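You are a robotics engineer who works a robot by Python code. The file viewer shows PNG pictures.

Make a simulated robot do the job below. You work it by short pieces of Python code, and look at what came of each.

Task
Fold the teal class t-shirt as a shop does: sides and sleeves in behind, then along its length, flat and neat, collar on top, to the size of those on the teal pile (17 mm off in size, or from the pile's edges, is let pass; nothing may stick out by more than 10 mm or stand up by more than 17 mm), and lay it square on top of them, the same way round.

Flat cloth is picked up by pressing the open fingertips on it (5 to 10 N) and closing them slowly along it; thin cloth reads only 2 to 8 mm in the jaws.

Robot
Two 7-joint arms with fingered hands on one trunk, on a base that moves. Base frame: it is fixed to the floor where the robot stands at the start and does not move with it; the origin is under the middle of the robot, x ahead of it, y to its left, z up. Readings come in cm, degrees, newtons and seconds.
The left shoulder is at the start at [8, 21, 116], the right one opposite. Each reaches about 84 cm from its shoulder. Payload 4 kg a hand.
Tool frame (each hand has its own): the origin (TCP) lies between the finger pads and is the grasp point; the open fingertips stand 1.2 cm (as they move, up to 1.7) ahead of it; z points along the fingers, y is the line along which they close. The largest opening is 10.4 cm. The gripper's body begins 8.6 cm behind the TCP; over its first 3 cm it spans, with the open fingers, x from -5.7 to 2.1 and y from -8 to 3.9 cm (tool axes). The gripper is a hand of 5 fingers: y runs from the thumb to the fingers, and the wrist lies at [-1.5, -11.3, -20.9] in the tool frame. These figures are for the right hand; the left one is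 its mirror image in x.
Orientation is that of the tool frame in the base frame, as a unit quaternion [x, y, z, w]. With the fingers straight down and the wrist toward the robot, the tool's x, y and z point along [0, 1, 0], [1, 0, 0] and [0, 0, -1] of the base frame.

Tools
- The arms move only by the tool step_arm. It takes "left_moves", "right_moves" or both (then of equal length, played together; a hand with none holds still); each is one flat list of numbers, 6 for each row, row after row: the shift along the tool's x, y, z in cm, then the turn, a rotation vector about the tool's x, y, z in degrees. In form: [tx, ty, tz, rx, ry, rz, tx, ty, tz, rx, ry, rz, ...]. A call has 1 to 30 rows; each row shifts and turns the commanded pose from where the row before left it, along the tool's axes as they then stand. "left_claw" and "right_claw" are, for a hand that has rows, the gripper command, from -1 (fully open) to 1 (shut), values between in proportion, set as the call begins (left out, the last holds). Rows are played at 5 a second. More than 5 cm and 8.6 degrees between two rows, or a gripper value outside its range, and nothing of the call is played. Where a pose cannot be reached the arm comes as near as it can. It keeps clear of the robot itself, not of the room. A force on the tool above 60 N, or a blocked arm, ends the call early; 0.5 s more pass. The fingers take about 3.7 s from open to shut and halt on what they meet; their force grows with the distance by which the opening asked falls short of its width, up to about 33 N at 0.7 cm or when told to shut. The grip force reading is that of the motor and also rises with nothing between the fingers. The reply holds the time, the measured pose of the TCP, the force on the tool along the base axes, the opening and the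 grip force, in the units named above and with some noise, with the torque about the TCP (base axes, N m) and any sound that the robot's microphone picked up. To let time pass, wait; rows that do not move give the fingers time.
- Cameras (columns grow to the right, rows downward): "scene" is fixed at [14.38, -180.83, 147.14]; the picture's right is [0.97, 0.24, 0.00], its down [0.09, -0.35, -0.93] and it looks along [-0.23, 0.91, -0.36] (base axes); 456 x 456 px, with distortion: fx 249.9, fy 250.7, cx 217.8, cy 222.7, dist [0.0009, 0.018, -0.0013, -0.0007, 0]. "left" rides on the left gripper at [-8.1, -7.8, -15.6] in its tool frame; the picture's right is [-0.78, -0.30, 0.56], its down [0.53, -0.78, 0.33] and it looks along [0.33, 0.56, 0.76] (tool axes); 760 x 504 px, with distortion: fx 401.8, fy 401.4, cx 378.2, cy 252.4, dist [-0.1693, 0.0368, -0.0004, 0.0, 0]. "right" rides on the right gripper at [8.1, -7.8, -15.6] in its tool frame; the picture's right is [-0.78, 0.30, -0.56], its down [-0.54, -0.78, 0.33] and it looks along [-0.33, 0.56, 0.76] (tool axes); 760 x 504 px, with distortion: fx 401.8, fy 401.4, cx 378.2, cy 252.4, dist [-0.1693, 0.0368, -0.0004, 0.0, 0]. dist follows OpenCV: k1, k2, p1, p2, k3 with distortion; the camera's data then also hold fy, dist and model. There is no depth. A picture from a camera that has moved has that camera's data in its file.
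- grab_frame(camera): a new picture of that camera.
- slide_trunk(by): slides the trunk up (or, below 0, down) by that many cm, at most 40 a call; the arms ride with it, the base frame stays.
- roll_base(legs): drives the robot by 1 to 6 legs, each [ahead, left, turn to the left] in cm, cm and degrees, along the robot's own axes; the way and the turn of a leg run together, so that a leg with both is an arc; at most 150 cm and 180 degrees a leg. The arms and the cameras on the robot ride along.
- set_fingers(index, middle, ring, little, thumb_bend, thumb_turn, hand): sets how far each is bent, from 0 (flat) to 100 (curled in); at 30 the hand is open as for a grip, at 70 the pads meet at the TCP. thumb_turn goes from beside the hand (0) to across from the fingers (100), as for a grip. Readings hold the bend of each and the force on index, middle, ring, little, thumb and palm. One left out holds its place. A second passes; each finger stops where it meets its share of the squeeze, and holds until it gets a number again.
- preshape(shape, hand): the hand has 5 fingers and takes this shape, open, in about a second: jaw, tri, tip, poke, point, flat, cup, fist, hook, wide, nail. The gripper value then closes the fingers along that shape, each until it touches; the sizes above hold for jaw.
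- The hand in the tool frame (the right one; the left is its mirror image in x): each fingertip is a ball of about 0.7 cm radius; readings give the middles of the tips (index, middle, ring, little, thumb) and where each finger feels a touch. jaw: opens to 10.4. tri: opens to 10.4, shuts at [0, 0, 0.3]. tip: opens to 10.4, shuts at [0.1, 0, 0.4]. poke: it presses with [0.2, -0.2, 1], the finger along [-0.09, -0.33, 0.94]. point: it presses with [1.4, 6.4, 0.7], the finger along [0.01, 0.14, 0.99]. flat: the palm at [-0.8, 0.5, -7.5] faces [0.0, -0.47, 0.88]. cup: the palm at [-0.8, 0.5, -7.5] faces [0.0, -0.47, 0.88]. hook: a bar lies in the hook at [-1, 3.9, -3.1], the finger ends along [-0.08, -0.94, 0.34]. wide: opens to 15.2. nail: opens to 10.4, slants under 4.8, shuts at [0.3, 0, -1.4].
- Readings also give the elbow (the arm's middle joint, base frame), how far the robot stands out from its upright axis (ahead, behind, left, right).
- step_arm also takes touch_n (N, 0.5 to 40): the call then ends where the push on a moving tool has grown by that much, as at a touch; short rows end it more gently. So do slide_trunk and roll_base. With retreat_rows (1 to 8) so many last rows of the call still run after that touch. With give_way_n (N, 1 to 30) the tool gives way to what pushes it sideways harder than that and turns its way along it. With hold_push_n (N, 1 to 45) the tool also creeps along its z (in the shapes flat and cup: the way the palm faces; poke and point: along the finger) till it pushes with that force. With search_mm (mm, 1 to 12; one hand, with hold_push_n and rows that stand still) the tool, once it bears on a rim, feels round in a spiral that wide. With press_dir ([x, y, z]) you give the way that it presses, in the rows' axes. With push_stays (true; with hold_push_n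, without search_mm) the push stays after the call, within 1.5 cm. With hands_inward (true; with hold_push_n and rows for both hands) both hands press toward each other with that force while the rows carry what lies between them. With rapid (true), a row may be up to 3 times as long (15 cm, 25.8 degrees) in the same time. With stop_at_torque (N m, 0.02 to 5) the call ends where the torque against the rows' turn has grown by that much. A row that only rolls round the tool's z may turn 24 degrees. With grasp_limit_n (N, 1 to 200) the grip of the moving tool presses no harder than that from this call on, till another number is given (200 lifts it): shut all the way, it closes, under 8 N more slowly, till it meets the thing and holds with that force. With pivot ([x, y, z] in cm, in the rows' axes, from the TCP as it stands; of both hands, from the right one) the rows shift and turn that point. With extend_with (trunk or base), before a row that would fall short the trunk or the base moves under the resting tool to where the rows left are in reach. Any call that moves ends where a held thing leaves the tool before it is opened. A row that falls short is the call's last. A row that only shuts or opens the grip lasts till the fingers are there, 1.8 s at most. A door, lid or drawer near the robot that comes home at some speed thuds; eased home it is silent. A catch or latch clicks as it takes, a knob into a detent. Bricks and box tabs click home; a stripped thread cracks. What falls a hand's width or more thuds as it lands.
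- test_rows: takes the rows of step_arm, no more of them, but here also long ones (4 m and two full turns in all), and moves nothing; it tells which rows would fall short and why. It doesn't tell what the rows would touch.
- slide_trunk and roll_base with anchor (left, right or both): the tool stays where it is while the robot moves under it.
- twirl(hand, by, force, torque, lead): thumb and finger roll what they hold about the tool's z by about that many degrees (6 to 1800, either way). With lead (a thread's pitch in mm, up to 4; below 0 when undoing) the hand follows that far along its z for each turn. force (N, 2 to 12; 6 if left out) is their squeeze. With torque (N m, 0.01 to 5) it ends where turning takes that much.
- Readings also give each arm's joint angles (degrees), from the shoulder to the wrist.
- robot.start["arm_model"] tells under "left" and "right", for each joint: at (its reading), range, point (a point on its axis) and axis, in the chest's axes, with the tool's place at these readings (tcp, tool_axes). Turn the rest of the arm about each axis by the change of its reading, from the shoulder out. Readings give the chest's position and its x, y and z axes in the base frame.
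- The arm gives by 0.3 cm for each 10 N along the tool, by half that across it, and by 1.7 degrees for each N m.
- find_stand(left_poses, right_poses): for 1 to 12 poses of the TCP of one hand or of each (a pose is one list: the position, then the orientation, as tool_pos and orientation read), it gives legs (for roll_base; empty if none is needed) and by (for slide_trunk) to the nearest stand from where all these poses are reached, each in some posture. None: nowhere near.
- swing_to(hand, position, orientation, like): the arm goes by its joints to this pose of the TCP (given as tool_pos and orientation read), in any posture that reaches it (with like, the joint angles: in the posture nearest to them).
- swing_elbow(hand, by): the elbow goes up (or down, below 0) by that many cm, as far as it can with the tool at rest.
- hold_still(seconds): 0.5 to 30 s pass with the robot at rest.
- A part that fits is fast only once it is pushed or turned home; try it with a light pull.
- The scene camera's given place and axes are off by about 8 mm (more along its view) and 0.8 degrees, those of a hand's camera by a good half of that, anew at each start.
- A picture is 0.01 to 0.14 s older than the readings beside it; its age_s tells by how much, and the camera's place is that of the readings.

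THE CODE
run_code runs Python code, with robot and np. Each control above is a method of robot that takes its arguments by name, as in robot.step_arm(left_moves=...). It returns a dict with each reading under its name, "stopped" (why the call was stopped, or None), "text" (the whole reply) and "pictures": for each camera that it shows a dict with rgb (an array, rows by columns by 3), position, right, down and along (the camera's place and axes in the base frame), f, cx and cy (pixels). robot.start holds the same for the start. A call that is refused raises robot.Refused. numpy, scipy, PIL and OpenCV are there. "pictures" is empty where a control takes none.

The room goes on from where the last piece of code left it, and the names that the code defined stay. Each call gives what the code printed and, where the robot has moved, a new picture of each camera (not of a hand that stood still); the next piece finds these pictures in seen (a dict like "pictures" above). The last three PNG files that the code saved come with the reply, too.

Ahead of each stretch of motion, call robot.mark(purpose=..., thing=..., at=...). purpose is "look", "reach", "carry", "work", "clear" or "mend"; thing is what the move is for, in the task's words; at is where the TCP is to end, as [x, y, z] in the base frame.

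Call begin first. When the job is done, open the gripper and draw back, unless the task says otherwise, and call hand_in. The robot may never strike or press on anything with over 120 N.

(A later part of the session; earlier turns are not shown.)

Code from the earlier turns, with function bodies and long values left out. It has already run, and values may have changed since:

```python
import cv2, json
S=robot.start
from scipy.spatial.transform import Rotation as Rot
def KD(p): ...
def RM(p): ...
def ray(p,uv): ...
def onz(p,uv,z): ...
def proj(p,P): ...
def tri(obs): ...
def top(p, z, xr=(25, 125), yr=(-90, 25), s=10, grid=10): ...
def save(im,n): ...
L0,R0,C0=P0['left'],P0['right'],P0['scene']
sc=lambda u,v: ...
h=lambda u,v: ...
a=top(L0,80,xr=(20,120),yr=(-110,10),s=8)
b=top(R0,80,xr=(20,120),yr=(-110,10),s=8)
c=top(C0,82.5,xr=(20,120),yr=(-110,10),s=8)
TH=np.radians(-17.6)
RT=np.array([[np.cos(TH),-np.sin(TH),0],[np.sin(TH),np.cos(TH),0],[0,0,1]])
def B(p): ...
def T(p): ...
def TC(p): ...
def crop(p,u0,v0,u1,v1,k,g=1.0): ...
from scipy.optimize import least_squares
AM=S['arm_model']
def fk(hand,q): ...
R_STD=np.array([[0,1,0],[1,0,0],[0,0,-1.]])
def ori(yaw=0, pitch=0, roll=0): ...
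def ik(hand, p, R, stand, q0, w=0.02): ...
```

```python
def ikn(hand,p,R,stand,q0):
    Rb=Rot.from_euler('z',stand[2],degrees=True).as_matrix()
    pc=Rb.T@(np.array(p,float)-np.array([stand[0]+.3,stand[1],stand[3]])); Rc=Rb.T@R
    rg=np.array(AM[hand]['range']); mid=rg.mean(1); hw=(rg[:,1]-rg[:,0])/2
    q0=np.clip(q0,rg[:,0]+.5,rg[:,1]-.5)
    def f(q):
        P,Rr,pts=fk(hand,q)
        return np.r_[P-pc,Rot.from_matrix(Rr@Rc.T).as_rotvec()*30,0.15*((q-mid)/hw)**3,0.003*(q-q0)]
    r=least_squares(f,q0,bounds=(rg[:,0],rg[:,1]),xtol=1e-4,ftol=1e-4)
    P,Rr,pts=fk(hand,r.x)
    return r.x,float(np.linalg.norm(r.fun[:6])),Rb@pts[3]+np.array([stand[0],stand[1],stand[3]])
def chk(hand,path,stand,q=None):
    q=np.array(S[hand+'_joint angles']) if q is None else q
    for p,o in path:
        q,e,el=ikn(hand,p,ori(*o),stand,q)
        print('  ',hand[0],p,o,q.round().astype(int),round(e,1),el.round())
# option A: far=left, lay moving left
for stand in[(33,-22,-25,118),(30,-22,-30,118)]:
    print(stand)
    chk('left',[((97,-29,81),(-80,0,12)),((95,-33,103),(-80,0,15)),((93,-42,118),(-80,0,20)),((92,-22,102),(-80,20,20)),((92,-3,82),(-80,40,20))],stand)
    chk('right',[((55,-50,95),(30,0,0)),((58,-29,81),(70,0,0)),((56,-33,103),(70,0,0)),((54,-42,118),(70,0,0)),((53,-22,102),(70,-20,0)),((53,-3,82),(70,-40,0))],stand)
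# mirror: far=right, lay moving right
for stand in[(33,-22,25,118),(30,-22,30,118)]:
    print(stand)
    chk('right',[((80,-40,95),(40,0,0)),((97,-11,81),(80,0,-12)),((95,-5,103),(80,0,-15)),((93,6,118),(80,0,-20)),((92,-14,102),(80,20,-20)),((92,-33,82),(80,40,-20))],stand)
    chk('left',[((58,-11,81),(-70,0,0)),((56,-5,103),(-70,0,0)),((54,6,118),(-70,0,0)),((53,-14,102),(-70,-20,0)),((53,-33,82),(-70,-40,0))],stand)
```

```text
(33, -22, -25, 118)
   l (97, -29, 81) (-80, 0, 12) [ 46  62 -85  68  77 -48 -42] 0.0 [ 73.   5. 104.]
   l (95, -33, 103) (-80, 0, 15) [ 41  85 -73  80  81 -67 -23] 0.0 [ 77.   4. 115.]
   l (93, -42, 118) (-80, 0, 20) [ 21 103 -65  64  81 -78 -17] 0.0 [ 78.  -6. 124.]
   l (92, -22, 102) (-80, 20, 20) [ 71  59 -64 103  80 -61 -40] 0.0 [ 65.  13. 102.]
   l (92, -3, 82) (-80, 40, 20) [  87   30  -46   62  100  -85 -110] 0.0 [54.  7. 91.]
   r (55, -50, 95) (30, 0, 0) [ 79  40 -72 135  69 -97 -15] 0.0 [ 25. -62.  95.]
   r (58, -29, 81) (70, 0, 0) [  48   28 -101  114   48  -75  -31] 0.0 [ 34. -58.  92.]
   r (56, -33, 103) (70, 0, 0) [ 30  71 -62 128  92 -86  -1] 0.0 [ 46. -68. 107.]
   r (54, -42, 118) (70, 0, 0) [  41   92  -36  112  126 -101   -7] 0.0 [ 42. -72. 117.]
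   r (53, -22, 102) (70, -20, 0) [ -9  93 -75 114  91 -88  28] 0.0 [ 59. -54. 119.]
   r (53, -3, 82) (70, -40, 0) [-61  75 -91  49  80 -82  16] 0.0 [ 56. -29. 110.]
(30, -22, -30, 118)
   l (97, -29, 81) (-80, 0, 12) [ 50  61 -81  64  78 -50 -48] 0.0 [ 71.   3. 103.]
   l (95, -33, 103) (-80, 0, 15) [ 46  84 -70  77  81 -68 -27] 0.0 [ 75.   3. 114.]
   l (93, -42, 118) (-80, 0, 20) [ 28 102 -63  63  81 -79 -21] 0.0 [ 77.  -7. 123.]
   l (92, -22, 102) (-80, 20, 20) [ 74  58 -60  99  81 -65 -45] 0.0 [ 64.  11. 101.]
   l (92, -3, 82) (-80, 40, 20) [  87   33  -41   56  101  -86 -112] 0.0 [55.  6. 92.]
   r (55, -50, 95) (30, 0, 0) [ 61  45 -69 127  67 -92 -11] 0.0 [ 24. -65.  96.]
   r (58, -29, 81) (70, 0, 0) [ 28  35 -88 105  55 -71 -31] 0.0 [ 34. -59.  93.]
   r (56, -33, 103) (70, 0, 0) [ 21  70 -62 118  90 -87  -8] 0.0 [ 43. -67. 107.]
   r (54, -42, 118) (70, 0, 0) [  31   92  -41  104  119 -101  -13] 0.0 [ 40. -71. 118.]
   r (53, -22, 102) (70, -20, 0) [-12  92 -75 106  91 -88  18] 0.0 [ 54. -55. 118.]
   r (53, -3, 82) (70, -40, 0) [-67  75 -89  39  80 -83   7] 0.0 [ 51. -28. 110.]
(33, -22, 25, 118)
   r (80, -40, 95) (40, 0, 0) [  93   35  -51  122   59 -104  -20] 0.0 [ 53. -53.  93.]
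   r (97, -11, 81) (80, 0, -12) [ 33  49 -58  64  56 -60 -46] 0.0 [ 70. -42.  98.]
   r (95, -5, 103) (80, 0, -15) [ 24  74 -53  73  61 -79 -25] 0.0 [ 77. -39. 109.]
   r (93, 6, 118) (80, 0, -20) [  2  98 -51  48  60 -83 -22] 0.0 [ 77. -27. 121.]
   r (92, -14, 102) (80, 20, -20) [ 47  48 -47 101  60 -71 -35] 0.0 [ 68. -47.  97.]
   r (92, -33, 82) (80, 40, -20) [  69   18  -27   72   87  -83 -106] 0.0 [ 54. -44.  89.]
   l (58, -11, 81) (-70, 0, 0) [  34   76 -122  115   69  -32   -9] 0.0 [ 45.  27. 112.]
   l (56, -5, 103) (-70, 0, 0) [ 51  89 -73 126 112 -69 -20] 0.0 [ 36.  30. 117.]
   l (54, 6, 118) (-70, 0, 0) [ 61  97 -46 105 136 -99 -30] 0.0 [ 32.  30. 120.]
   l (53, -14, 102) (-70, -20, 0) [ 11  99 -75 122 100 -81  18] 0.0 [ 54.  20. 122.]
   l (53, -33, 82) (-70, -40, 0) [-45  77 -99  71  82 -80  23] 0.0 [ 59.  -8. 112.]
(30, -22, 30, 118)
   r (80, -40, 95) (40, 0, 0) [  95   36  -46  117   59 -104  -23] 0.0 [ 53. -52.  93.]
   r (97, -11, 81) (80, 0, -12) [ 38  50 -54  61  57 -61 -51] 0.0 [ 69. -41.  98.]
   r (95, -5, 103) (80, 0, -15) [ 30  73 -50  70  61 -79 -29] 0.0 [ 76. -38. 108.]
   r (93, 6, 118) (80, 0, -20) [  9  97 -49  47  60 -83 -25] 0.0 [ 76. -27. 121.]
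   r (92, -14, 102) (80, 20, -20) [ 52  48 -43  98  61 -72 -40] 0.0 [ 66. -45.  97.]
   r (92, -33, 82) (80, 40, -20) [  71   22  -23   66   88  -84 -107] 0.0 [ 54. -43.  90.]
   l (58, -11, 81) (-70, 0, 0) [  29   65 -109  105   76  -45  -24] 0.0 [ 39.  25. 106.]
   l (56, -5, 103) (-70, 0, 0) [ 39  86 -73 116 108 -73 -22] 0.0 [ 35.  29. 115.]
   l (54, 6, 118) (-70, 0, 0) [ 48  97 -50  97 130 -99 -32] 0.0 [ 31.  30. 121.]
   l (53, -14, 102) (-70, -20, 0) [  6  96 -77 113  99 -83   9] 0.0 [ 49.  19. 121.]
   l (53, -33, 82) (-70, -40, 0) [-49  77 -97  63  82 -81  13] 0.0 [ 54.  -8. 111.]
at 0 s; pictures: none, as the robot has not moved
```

```python
robot.mark(purpose="reach",thing="teal class t-shirt",at=[41,-64,99])
r=robot.roll_base(legs=[[24.6,-14.1,-29.8]])
print(r['text']); print(r['pictures'].keys())
LAST=r
def stand(r=None):
    r=r or LAST
    x,y,hd=r['robot x, y, heading']; p=T([x,y,0]); return (p[0],p[1],hd-np.degrees(TH),r['chest position'][2])
print(stand())
```

```text
t: 2.6
left_tool_pos: [59.61, -46.43, 111.49]
left_orientation: [0.865, 0.502, -0.001, -0.001]
left_wrist_force: [0.0, 0.0, 0.2]
left_moment: [-0.02, -0.03, -0.03]
left_gripper_width: 10.37
left_grip_force: 0.0
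left_shape: jaw
left_bend: [30.0, 30.0, 30.0, 30.0, 30.0, 97.0]
left_finger forces: [0.0, 0.0, 0.0, 0.0, 0.1, 0.0]
left_fingertips: [[-0.6, 5.72, 0.25], [1.08, 5.9, 0.42], [2.78, 5.99, 0.02], [4.33, 5.65, -1.92], [-0.03, -5.92, 0.17]]
left_joint angles: [9.1, 108.8, -73.7, 89.5, 71.9, -100.0, 77.3]
left_elbow: [64.7, -13.9, 125.1]
right_tool_pos: [23.9, -76.65, 99.26]
right_orientation: [0.865, 0.502, 0.0, -0.001]
right_wrist_force: [0.6, 0.5, -0.2]
right_moment: [0.11, -0.21, -0.04]
right_gripper_width: 10.37
right_grip_force: 0.1
right_shape: jaw
right_bend: [30.0, 30.0, 30.0, 30.0, 30.0, 97.0]
right_finger forces: [0.0, 0.0, 0.1, 0.0, 0.0, 0.0]
right_fingertips: [[0.54, 5.72, 0.33], [-1.12, 5.86, 0.47], [-2.8, 5.92, -0.03], [-4.29, 5.69, -1.93], [-0.08, -5.81, 0.14]]
right_joint angles: [97.7, 50.8, -38.8, 111.2, 68.0, -107.4, -15.5]
right_elbow: [1.8, -58.9, 95.8]
trunk travel left (down, up): [-53.5, 30.5]
robot x, y, heading: [20.28, -19.64, -29.8]
stands out: [55.0, 27.0, 33.0, 54.0]
chest position: [20.01, -20.02, 115.97]
chest axes: [[0.8674, -0.4976, -0.002], [0.4976, 0.8674, 0.0013], [0.0011, -0.0021, 1.0]]
dict_keys([])
(np.float64(25.269251397179698), np.float64(-12.588603331034465), np.float64(-12.2), 115.97)
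at 3 s; pictures: scene, right, left
```

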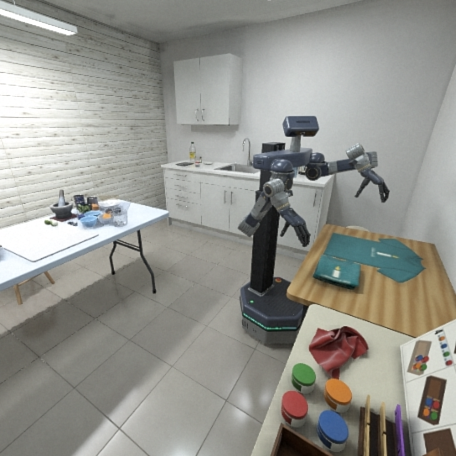

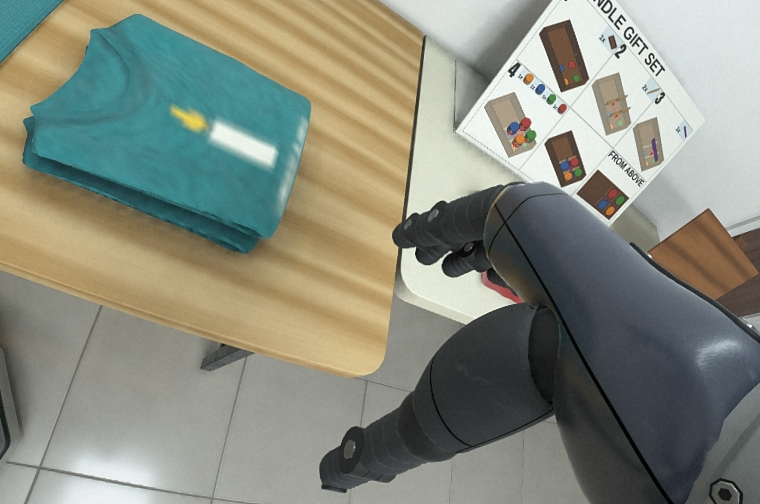

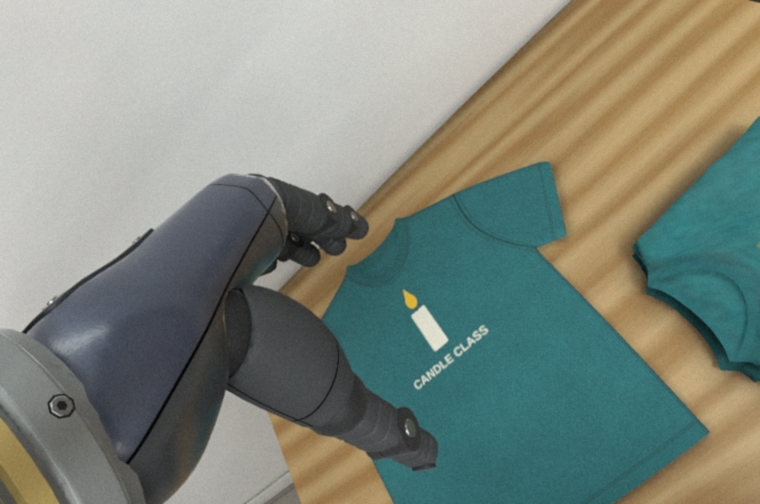

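```python
L1,R1,C1=[TC(seen[k]) for k in('left','right','scene')]
L0t,R0t,C0t=TC(L0),TC(R0),TC(C0)
save(crop(R1,0,0,340,270,4,.8),'a.png')
save(crop(L1,600,100,760,400,4,.7),'b.png')
save(top(L1,80,xr=(45,110),yr=(-65,15),s=14,grid=5),'c.png')
for n,uv in[('colL',(347,266)),('colR',(397,218)),('armR',(537,247)),('hemR',(709,433)),('slvtip',(550,162)),('slvlow',(566,237))]:
    print(n,onz(L1,uv,80).round(1))
print(tri([(L1,(709,433)),(R0t,h(680,592))]),tri([(L1,(397,218)),(R0t,h(897,155))]),tri([(L1,(410,300)),(R0t,h(788,144)),(L0t,h(1367,22))]))
```

```text
colL [101.9 -14.   80. ]
colR [101.6 -25.2  80. ]
armR [ 82.4 -36.4  80. ]
hemR [ 56.  -35.7  80. ]
slvtip [ 89.9 -45.7  80. ]
slvlow [ 80.8 -39.7  80. ]
(array([ 55.92, -36.33,  80.12]), [0.64, 0.64]) (array([101.3 , -25.35,  80.31]), [0.11, 0.11]) (array([ 88.96, -19.78,  80.25]), [0.38, 0.31, 0.3])
at 3 s; pictures: a.png, b.png, c.png
```

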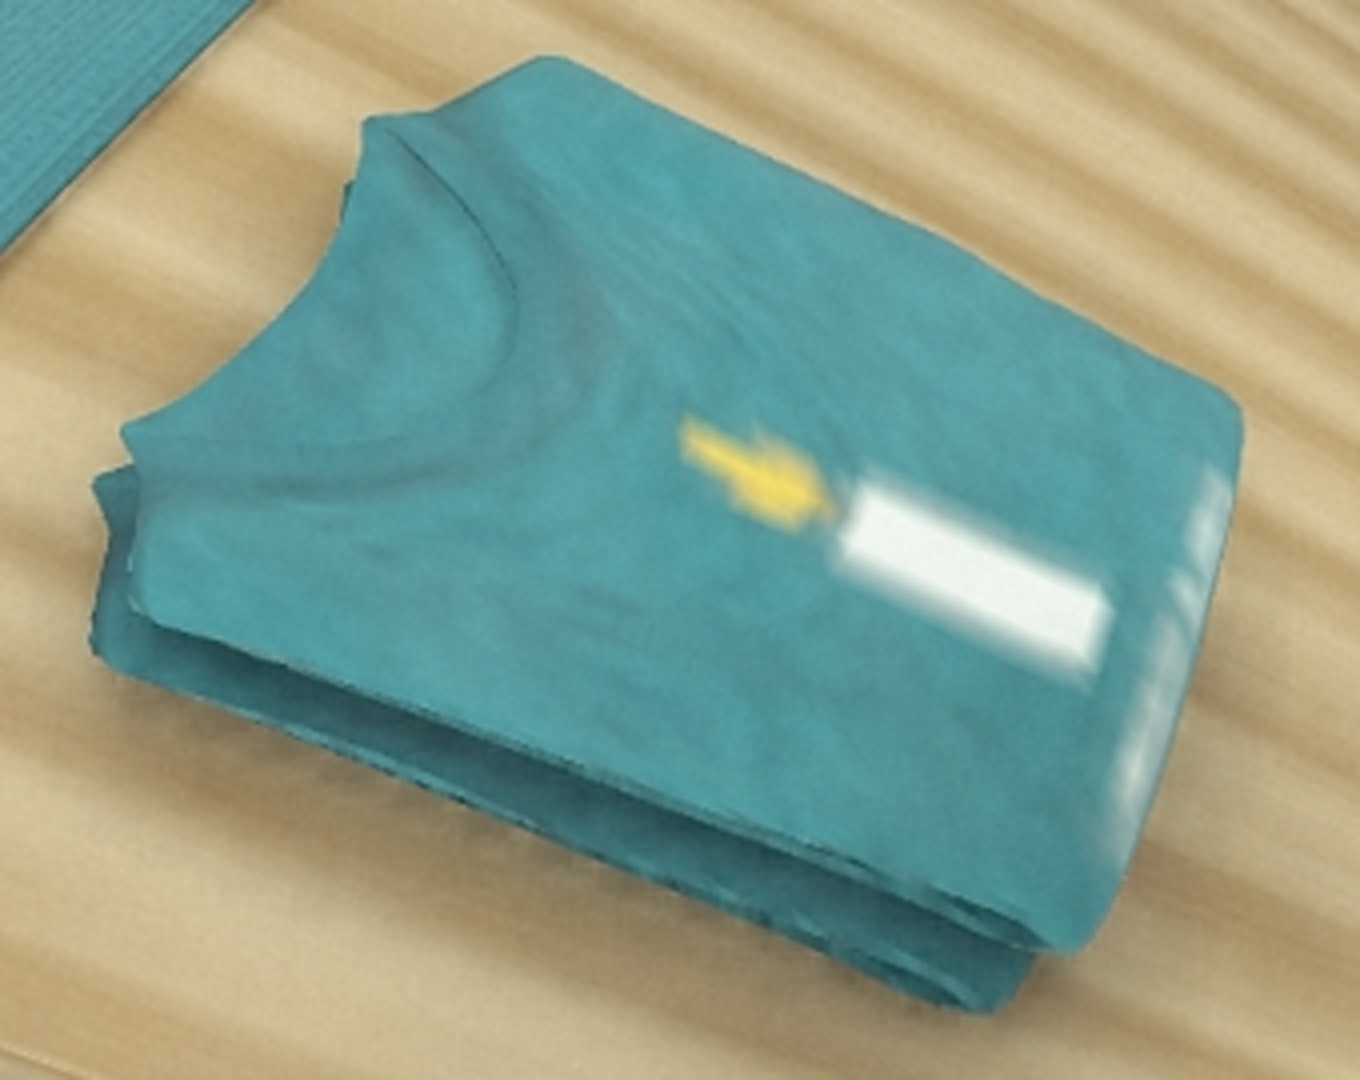

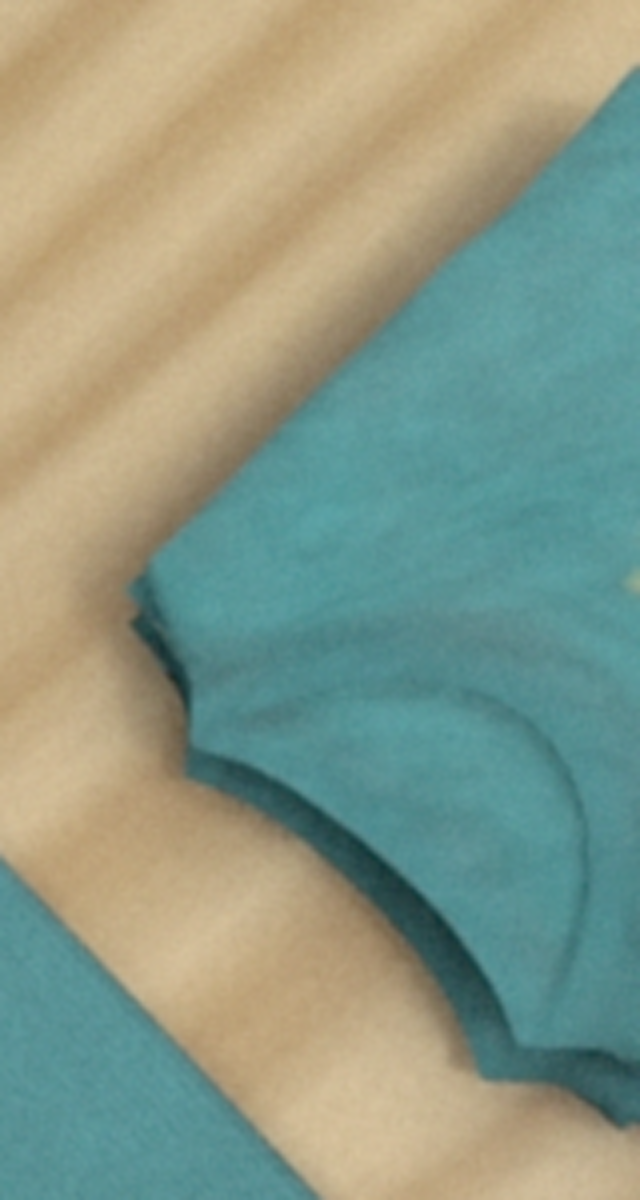

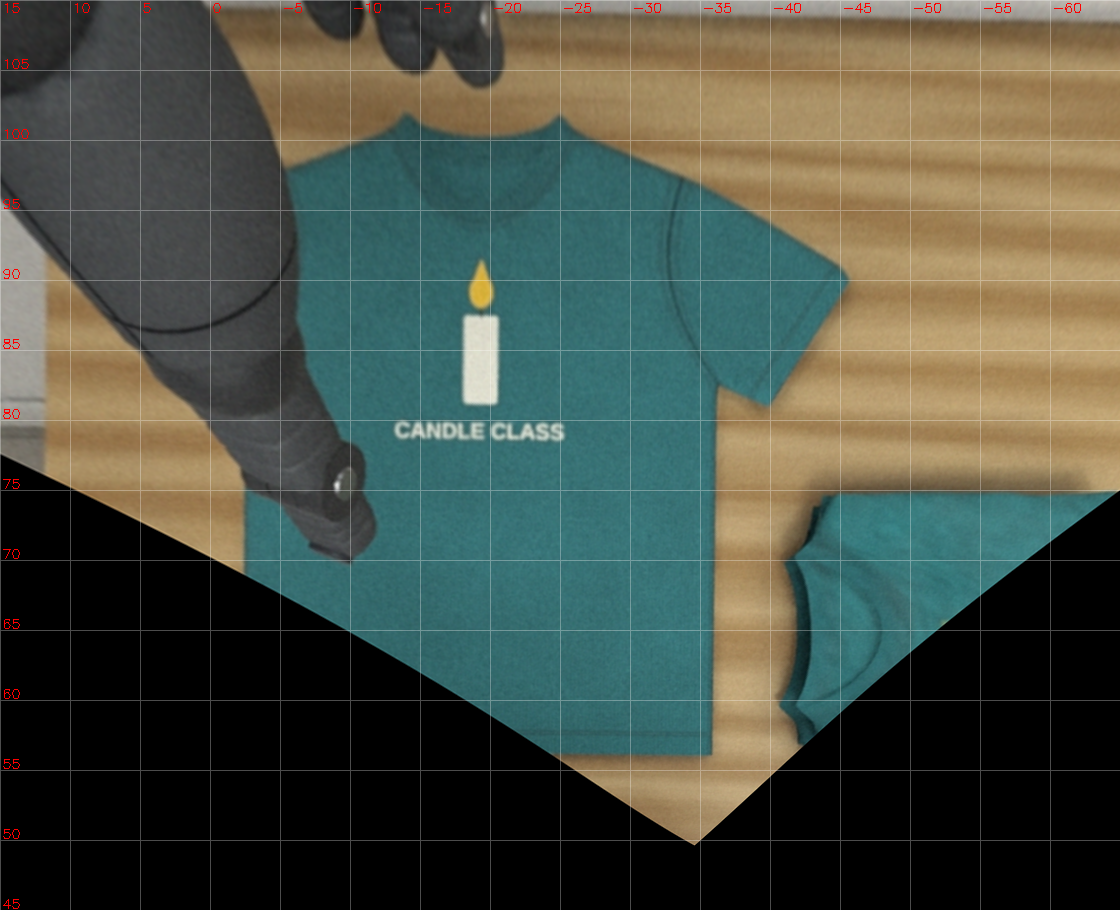

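```python
def cr(u0,v0,k): return lambda u,v:(u0+(u+.5)/k-.5,v0+(v+.5)/k-.5)
a1=cr(0,0,4); b1=cr(600,100,4); b0=cr(250,200,5); c0=cr(370,10,8)
def blob(p,uv,kind,r=25):
    im=p['rgb'].astype(int); u,v=int(uv[0]),int(uv[1]); u0,v0=max(u-r,0),max(v-r,0)
    w=im[v0:v+r,u0:u+r]
    m=(w[...,0]>140)&((w[...,2]<w[...,0]-45) if kind=='y' else (w[...,2]>w[...,0]-45))
    n,lab,st,ce=cv2.connectedComponentsWithStats(m.astype(np.uint8)); i=1+np.argmax(st[1:,4])
    return (u0+ce[i][0],v0+ce[i][1])
RAW={'L0':('left',L0t),'R0':('right',R0t),'L1':('left',L1),'R1':('right',R1)}
OBS={ # name:(flat?,[(view,uv)])
'flame':(1,[('L0',blob(L0,h(1367,22),'y')),('R0',blob(R0,h(788,144),'y',12)),('L1',blob(L1,(410,300),'y'))]),
'candle':(1,[('L0',blob(L0,h(1400,70),'w')),('R0',blob(R0,h(752,162),'w')),('L1',blob(L1,(430,328),'w',30))]),
'hemL':(1,[('L0',h(1287,532)),('R0',h(239,90))]),
'hemR':(1,[('L1',(709,433)),('R0',b0(443,480))]),
'colL':(1,[('L1',(347,266)),('R0',c0(305,157))]),
'colR':(1,[('L1',(397,218)),('R0',c0(633,540))]),
'armR':(1,[('L1',(537,247)),('R0',h(895,356))]),
'C':(1,[('L0',h(1343,154)),('R0',h(658,121)),('L1',(418,385))]),
'pcolN':(0,[('R1',a1(121,430)),('L1',b1(521,1045)),('R0',b0(791,523))]),
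'pcolN2':(0,[('R1',a1(93,483)),('L1',b1(483,1078)),('R0',b0(701,524))]),
'pcolF':(0,[('R1',a1(366,119)),('L1',b1(192,747))]),
'pcolF2':(0,[('R1',a1(346,184)),('L1',b1(186,775))]),
}
CAL={'left':np.zeros(6),'right':np.zeros(6),'scene':np.zeros(6)}
def adj(p,c):
    q=dict(p); R=RM(p); q['position']=np.array(p['position'])+R.T@c[:3]
    R2=(R.T@Rot.from_rotvec(np.radians(c[3:])).as_matrix()).T
    q['right'],q['down'],q['along']=R2; return q
def ba(zprior=None):
    names=list(OBS); X0=np.array([tri([(RAW[v][1],uv) for v,uv in OBS[n][1]])[0] for n in names])
    def f(x):
        c={'left':x[:6],'right':x[6:12]}; z=x[12]; X=x[13:].reshape(-1,3)
        cams={k:adj(p,c[hn]) for k,(hn,p) in RAW.items()}
        res=[x[:3]/.3,x[3:6]/.35,x[6:9]/.3,x[9:12]/.35,[0 if zprior is None else (z-zprior)/.05]]
        for n,P in zip(names,X):
            for v,uv in OBS[n][1]: res.append((proj(cams[v],P)[0]-uv)/.7)
            if OBS[n][0]: res.append([(P[2]-z)/.03])
        return np.concatenate(res)
    s=least_squares(f,np.r_[np.zeros(12),80,X0.ravel()],loss='soft_l1')
    CAL['left'],CAL['right']=s.x[:6],s.x[6:12]
    print('cost',s.cost,CAL['left'].round(2),CAL['right'].round(2),'z',s.x[12].round(2))
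    return dict(zip(names,s.x[13:].reshape(-1,3).round(2)))
X=ba()
for k,v in X.items(): print(k,v)
R1c=adj(R1,CAL['right']);L1c=adj(L1,CAL['left'])
zt=X['pcolF'][2]
save(top(R1c,zt,xr=(50,80),yr=(-72,-35),s=30,grid=2),'a.png')
save(top(L1c,zt,xr=(50,80),yr=(-72,-35),s=30,grid=2),'b.png')
```

```text
cost 7.8206868529699705 [ 0.26 -0.21 -0.53 -0.38  0.08 -0.39] [-0.16 -0.42  0.25  0.02  0.11 -0.01] z 80.82
flame [ 88.36 -19.85  80.82]
candle [ 83.31 -19.82  80.82]
hemL [55.76 -3.23 80.82]
hemR [ 55.61 -36.29  80.82]
colL [100.6  -14.48  80.82]
colR [100.5  -25.4   80.82]
armR [ 81.71 -36.74  80.82]
C [ 78.36 -14.31  80.82]
pcolN [ 59.34 -41.78  83.52]
pcolN2 [ 59.22 -41.    81.39]
pcolF [ 69.28 -41.58  83.54]
pcolF2 [ 69.15 -41.27  81.46]
at 3 s; pictures: a.png, b.png
```

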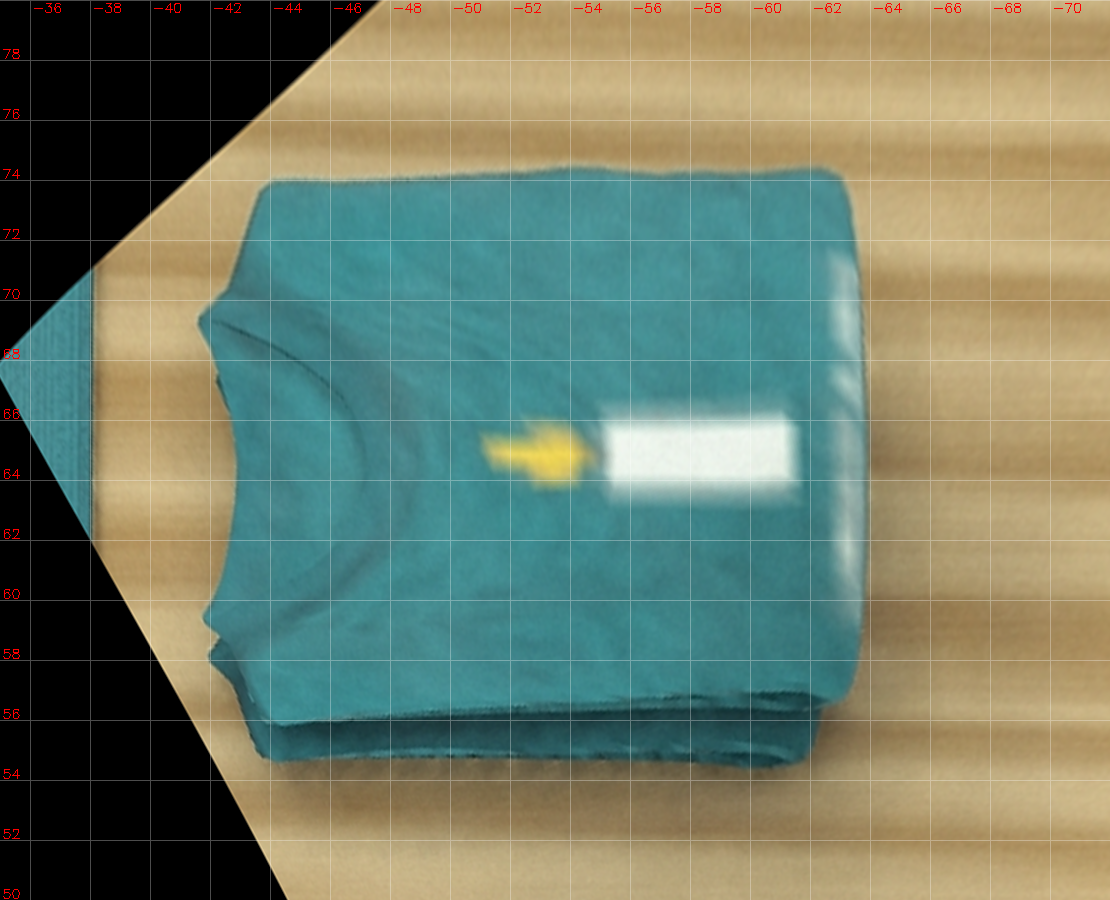

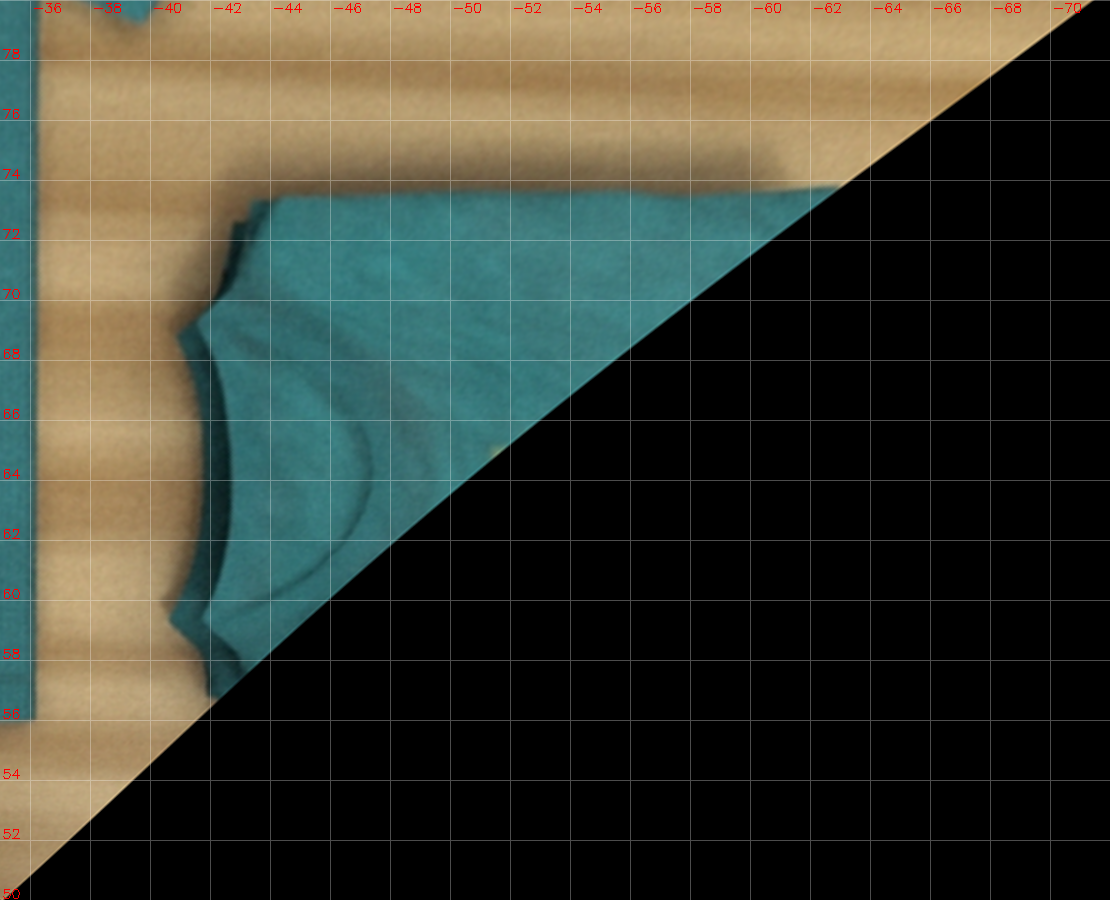

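```python
from scipy.interpolate import PchipInterpolator, CubicSpline
from scipy.spatial.transform import Slerp
def pose(hand,r=None):
    r=r or LAST
    return T(r[hand+'_tool_pos']), RT.T@Rot.from_quat(r[hand+'_orientation']).as_matrix()
def ypr(R):
    s=least_squares(lambda a:Rot.from_matrix(ori(*a)@R.T).as_rotvec(),[np.degrees(np.arctan2(R[1,1],R[0,1])),0,0]); return s.x
def state(hand):
    p,R=pose(hand); return np.r_[p,ypr(R)]
def path(start,wps,n,ts=None,ease=True):
    W=np.array([start]+[list(w) for w in wps],float)
    if ts is None:
        d=np.maximum(np.linalg.norm(np.diff(W[:,:3],axis=0),axis=1),np.linalg.norm(np.diff(W[:,3:],axis=0),axis=1)*.4)+1e-6
        ts=np.r_[0,np.cumsum(d)]/d.sum()
    s=np.linspace(0,1,n+1)[1:]
    if ease:
        a=.2; v=1/(1-a)
        s=np.where(s<a,v*s*s/(2*a),np.where(s>1-a,1-v*(1-s)**2/(2*a),v*(s-a/2)))
    return PchipInterpolator(ts,W)(s) if len(W)>2 else W[0]+np.outer(s,W[1]-W[0])
def rows(hand,pts,p0=None):
    p,R=p0 or pose(hand); out=[]
    for w in pts:
        R2=ori(*w[3:]); out+=list(R.T@(w[:3]-p))+list(np.degrees(Rot.from_matrix(R.T@R2).as_rotvec())); p,R=w[:3],R2
    return [round(float(x),4) for x in out]
def mk(left=None,right=None,n=15,ts=None,ease=True,hold=0):
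    kw={}
    for hn,w in(('left',left),('right',right)):
        if w is not None:
            rr=rows(hn,path(state(hn),w,n,ts,ease))+[0]*6*hold; kw[hn+'_moves']=rr
            a=np.array(rr).reshape(-1,6); print(hn,'max step',np.linalg.norm(a[:,:3],axis=1).max().round(2),np.linalg.norm(a[:,3:],axis=1).max().round(2))
    return kw
def rep(r,hands=('left','right'),tips=False):
    global LAST; LAST=r
    print('t',r['t'],'stopped',r['stopped'],'| stand',np.round(stand(),1))
    for hn in hands:
        print(hn,state(hn).round(2),'F',T(r[hn+'_wrist_force']).round(1),'w',r[hn+'_gripper_width'],'g',r[hn+'_grip_force'],'ff',r[hn+'_finger forces'],'q',r[hn+'_joint angles'],'elb',T(r[hn+'_elbow']).round())
        if tips:
            p,R=pose(hn); print('   tips tool',r[hn+'_fingertips'],'\n   tips table',(p+np.array(r[hn+'_fingertips'])@R.T).round(2).tolist())
    known=('t:','left_','right_','trunk','robot x','stands','chest')
    ex=[l for l in r['text'].split('\n') if not l.startswith(known)]
    if ex: print('   ',ex)
def claw(w): return 1-2*w/10.4
def cam(k,fresh=False):
    p=robot.grab_frame(camera=k)['pictures'][k] if fresh else seen[k]
    return adj(TC(p),CAL[k])
def Bl(p): return [round(float(x),1) for x in B(p[:3])]
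robot.mark(purpose="reach",thing="teal class t-shirt",at=Bl((57.5,-28.6,88)))
rep(robot.roll_base(legs=[[10.5,-6.1,-12.8]]))
kw=mk(left=[(90,-33,101,-62,0,6),(95.8,-28.6,88,-85,0,6)],right=[(52,-45,97,42,0,-3),(57.6,-28.6,88,80,0,-4)],n=20,ts=[0,.62,1])
print(robot.test_rows(**kw)['text'])
```

```text
t 4.4 stopped None | stand [ 33.1 -22.1 -25.1 116. ]
left [ 7.465e+01 -4.533e+01  1.115e+02 -2.511e+01 -2.600e-01 -1.000e-02] F [-0.4 -0.4 -0.5] w 10.37 g 0.0 ff [0.0, 0.0, 0.0, 0.1, 0.0, 0.1] q [9.1, 108.8, -73.6, 89.5, 71.9, -100.0, 77.3] elb [ 77. -12. 125.]
right [ 4.152e+01 -7.834e+01  9.926e+01 -2.511e+01 -1.000e-01  5.000e-02] F [-0.9  1.2  0.2] w 10.37 g 0.1 ff [0.0, 0.0, 0.0, 0.1, 0.1, 0.1] q [97.7, 50.8, -38.8, 111.2, 68.0, -107.4, -15.5] elb [ 18. -62.  96.]
left max step 2.57 3.8
right max step 3.73 6.92
every row is in reach
left fingertips at the last pose, as now bent (base frame): [[80.9, -61.7, 87.7], [82.5, -62.1, 87.8], [84.1, -62.6, 88.3], [85.4, -62.6, 90.4], [84.0, -50.4, 87.8]]
right fingertips at the last pose, as now bent (base frame): [[48.5, -39.2, 87.8], [50.0, -39.9, 87.8], [51.5, -40.6, 88.3], [52.6, -41.4, 90.3], [43.6, -49.8, 87.9]]
at 4 s; pictures: scene, right, left
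```

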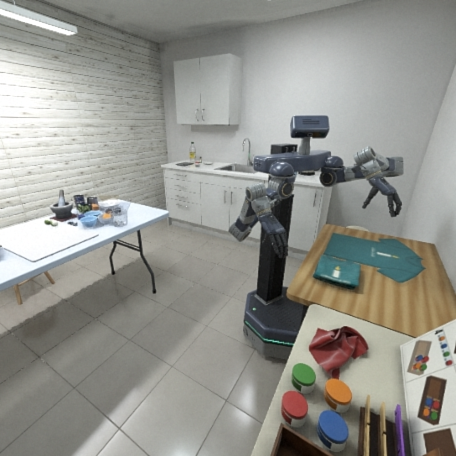

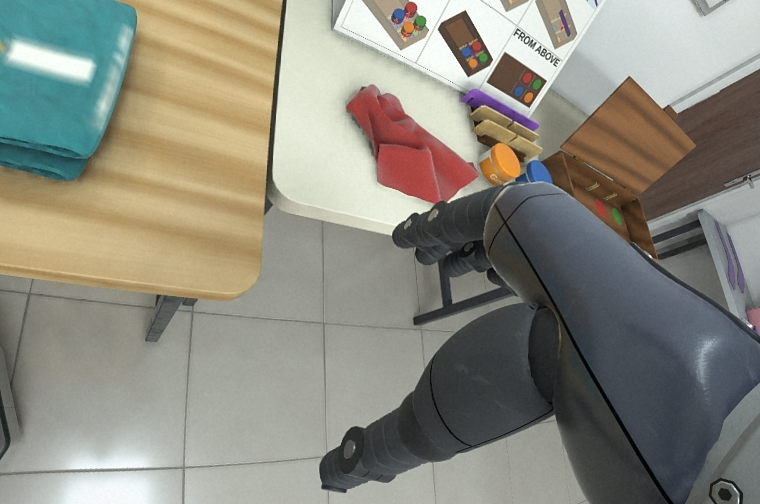

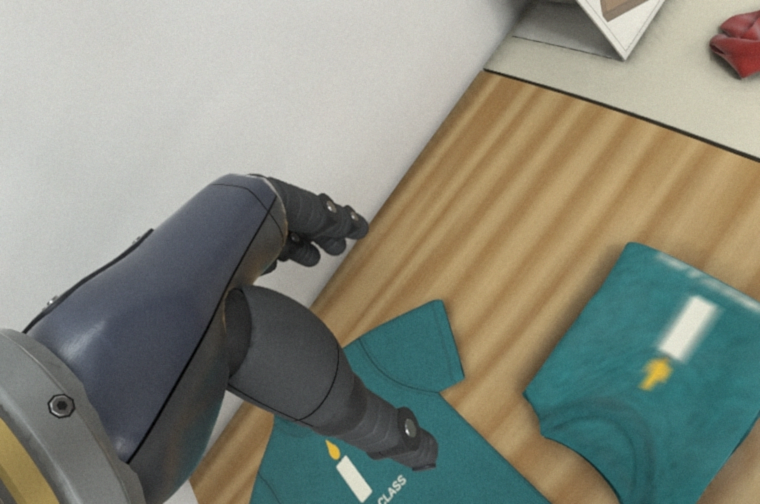

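```python
np.set_printoptions(suppress=True)
RAW['L2']=('left',TC(seen['left']));RAW['R2']=('right',TC(seen['right']))
r=robot.step_arm(**kw,left_claw=claw(4.6),right_claw=claw(4.6)); rep(r,tips=True)
```

```text
t 9.6 stopped None | stand [ 33.1 -22.1 -25.1 116. ]
left [ 95.82 -28.48  88.08 -84.82   0.06   5.77] F [ 0.6 -0.5  0.7] w 4.57 g 0.1 ff [0.1, 0.1, 0.0, 0.0, 0.0, 0.0] q [46.5, 70.7, -77.1, 70.8, 87.9, -63.3, -44.6] elb [ 75.   6. 106.]
   tips tool [[-0.6, 2.94, 0.45], [1.14, 3.02, 0.46], [2.63, 3.08, -0.03], [4.2, 3.29, -1.23], [0.14, -3.16, 0.27]] 
   tips table [[95.53, -31.46, 87.58], [97.27, -31.38, 87.74], [98.7, -31.31, 88.38], [100.15, -31.39, 89.73], [95.7, -25.32, 87.82]]
right [ 57.61 -28.55  88.12  79.92  -0.04  -4.14] F [-1.6 -0.6 -2.2] w 4.43 g 0.0 ff [0.1, 0.0, 0.0, 0.0, 0.1, 0.0] q [28.8, 49.3, -86.1, 122.1, 64.5, -76.9, -21.1] elb [ 43. -64.  96.]
   tips tool [[0.61, 2.95, 0.39], [-1.09, 3.03, 0.35], [-2.64, 3.0, 0.01], [-4.21, 3.29, -1.18], [0.06, -3.05, 0.34]] 
   tips table [[57.55, -25.54, 87.68], [59.23, -25.76, 87.85], [60.73, -26.05, 88.3], [62.23, -26.03, 89.6], [57.04, -31.54, 87.78]]
    ["left joints allow a turn about the tool's z of: [80.0, -210.0]", "right joints allow a turn about the tool's z of: [90.0, -190.0]"]
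at 10 s; pictures: scene, right, left
```

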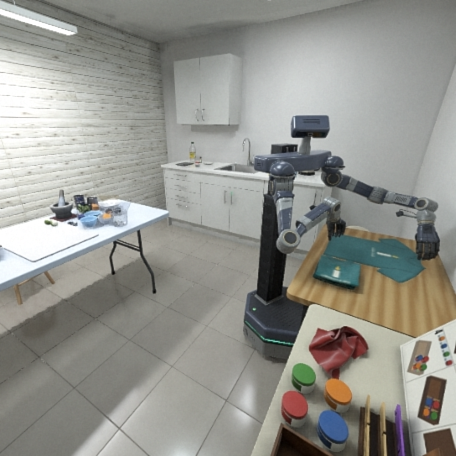

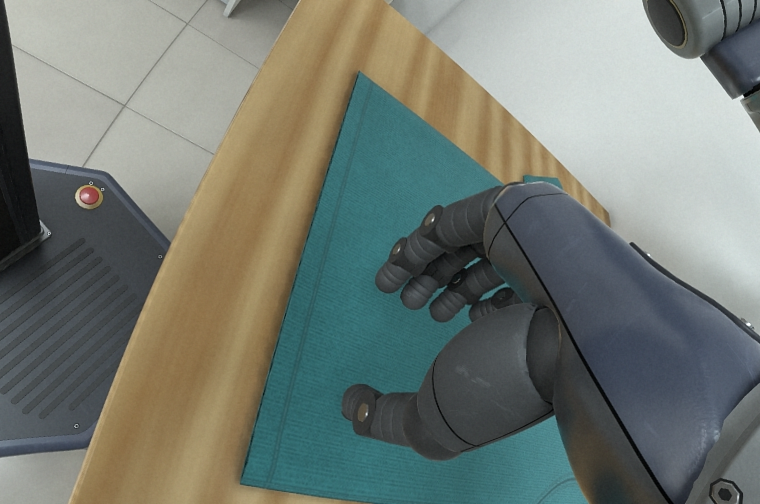

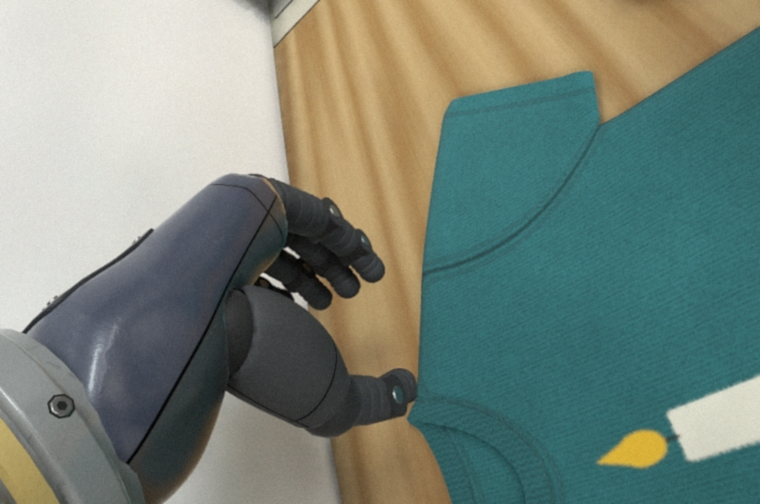

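```python
RAW['L3']=('left',TC(seen['left']));RAW['R3']=('right',TC(seen['right']))
save(crop(seen['left'],380,340,700,504,4,.7),'a.png')
save(crop(seen['right'],210,300,370,504,5,.7),'b.png')
L2=RAW['L2'][1];L3=RAW['L3'][1];R3=RAW['R3'][1]
OBS['flame'][1].append(('L3',blob(L3,(640,450),'y',45)))
OBS['hemL'][1].append(('R3',(359.5,71.5)));OBS['hemR'][1].append(('R3',(241,484.5)))
OBS['colR'][1].append(('L3',(408.5,418)));OBS['armR'][1].extend([('L3',(599.5,125)),('L2',(442,392.5))])
OBS['slvlowR']=(1,[('L1',(566,237)),('L2',(464.5,380)),('L3',(593.5,71.5))])
OBS['pcolF'][1].append(('L2',(540,432)))
X=ba()
for k,v in X.items(): print(k,v)
z=X['flame'][2]
save(np.vstack([top(adj(L3,CAL['left']),z,xr=(78,104),yr=(-48,-12),s=24,grid=2),top(adj(R3,CAL['right']),z,xr=(52,66),yr=(-38,-2),s=24,grid=2)]),'c.png')
```

```text
cost 23.203345733053276 [-0.04 -0.37 -0.08 -0.68  0.48 -0.36] [-0.21 -0.52  0.55 -0.06 -0.04 -0.1 ] z 80.48
flame [ 88.36 -19.74  80.49]
candle [ 83.42 -19.7   80.48]
hemL [55.87 -3.1  80.48]
hemR [ 55.76 -36.28  80.49]
colL [100.58 -14.4   80.48]
colR [100.48 -25.22  80.48]
armR [ 81.86 -36.58  80.46]
C [ 78.47 -14.19  80.48]
pcolN [ 59.5  -41.72  83.2 ]
pcolN2 [ 59.36 -40.95  81.07]
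pcolF [ 69.55 -41.54  83.13]
pcolF2 [ 69.32 -41.21  81.1 ]
slvlowR [ 80.26 -39.93  80.5 ]
at 10 s; pictures: a.png, b.png, c.png
```

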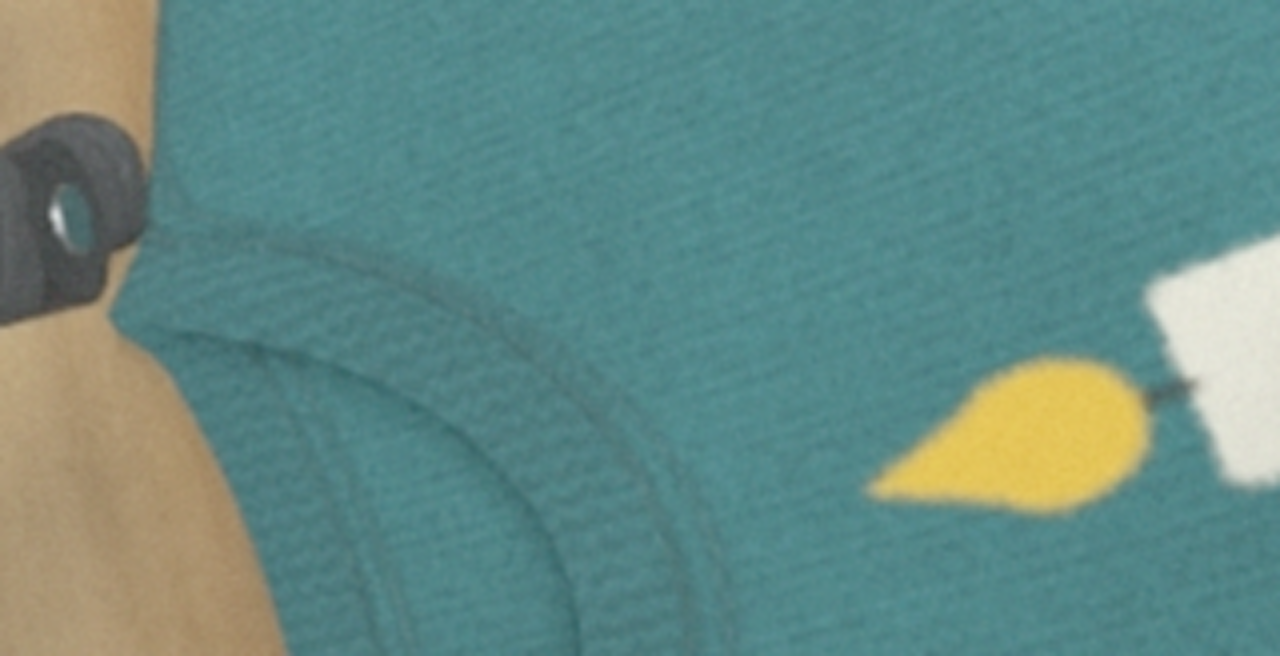

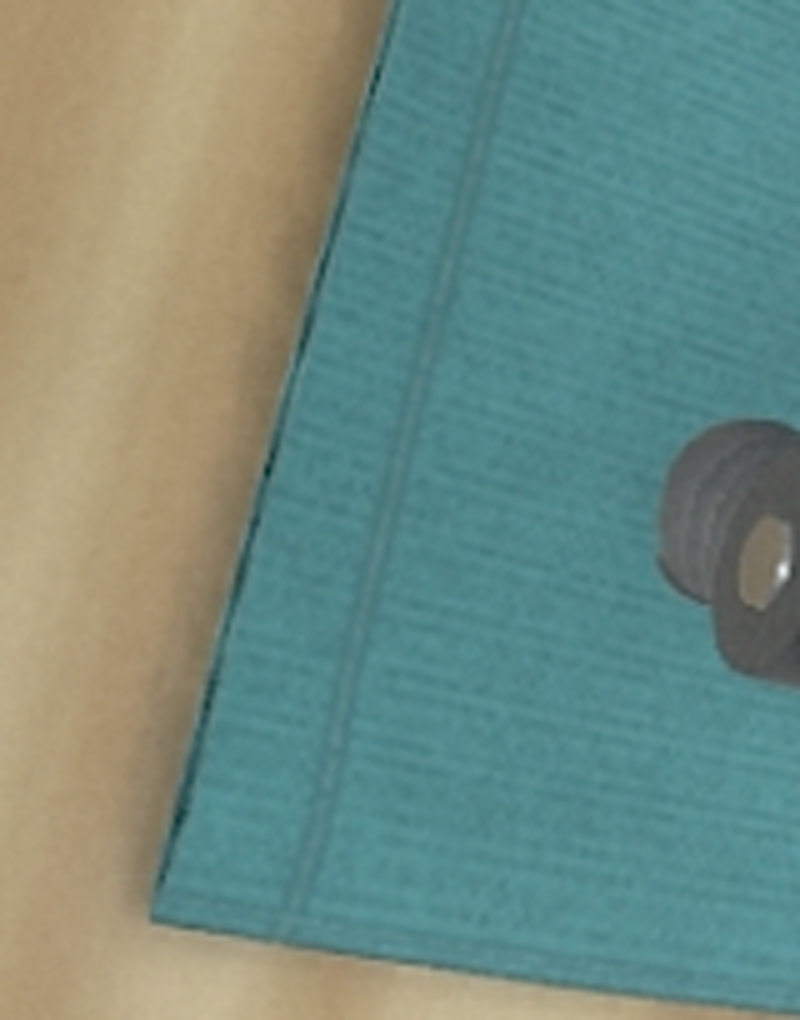

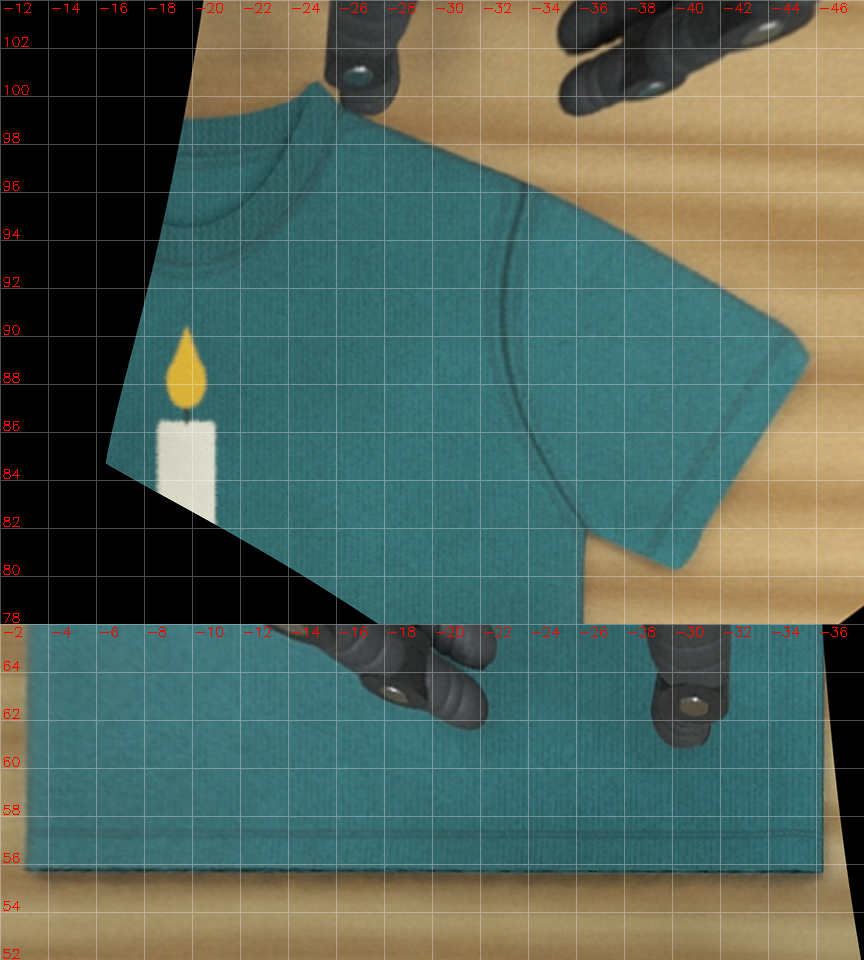

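```python
robot.mark(purpose="reach",thing="teal class t-shirt",at=Bl((57.7,-28.5,81.4)))
kw=mk(left=[(95.2,-28.55,82.3,-86,2,3)],right=[(57.7,-28.5,82.3,84,1,-1)],n=7)
r=robot.step_arm(**kw); rep(r)
r=robot.step_arm(left_moves=[0]*36,right_moves=[0]*36,hold_push_n=7); rep(r,tips=True)
```

```text
left max step 1.04 0.64
right max step 1.04 0.94
t 11.5 stopped None | stand [ 33.1 -22.1 -25.1 116. ]
left [ 95.17 -28.54  82.27 -86.03   2.12   3.49] F [-0.7 -0.  -0.9] w 4.57 g 0.1 ff [0.0, 0.1, 0.0, 0.1, 0.0, 0.0] q [46.2, 63.1, -77.3, 66.0, 88.1, -60.5, -52.6] elb [ 73.   5. 102.]
right [ 57.64 -28.46  82.29  83.95   0.86  -0.76] F [-1.4  0.6 -0.3] w 4.43 g 0.0 ff [0.0, 0.1, 0.1, 0.1, 0.0, 0.1] q [33.9, 43.9, -94.5, 113.7, 65.5, -71.5, -34.3] elb [ 40. -63.  95.]
    ["left joints allow a turn about the tool's z of: [70.0, -200.0]", "right joints allow a turn about the tool's z of: [150.0, -180.0]"]
t 13.2 stopped None | stand [ 33.  -22.1 -25.1 116.1]
left [ 95.22 -28.65  81.37 -85.9    1.9    3.46] F [-0.1  0.4  7.5] w 4.61 g 0.1 ff [0.0, 0.0, 0.1, 0.0, 0.0, 0.0] q [45.5, 62.3, -77.3, 64.6, 87.6, -59.9, -53.5] elb [ 73.   5. 102.]
   tips tool [[-0.6, 2.94, 0.45], [1.14, 3.02, 0.46], [2.63, 3.08, -0.03], [4.2, 3.29, -1.23], [0.14, -3.16, 0.27]] 
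   tips table [[94.86, -31.64, 80.98], [96.6, -31.59, 81.08], [98.06, -31.53, 81.66], [99.56, -31.59, 82.96], [95.15, -25.5, 81.0]]
right [ 57.68 -28.43  81.3   83.95   0.8   -1.  ] F [0.3 2.2 6.7] w 4.72 g 0.0 ff [0.0, 0.0, 0.1, 0.1, 0.0, 0.0] q [34.6, 43.1, -96.0, 112.5, 64.5, -70.4, -35.6] elb [ 40. -63.  94.]
   tips tool [[0.61, 2.95, 0.39], [-1.09, 3.03, 0.35], [-2.64, 3.0, 0.01], [-4.21, 3.29, -1.18], [-0.11, -3.02, 0.18]] 
   tips table [[57.39, -25.43, 80.94], [59.09, -25.53, 81.01], [60.62, -25.73, 81.38], [62.19, -25.62, 82.6], [57.47, -31.44, 81.08]]
    ["left joints allow a turn about the tool's z of: [60.0, -200.0]", "right joints allow a turn about the tool's z of: [160.0, -180.0]"]
at 13 s; pictures: scene, right, left
```

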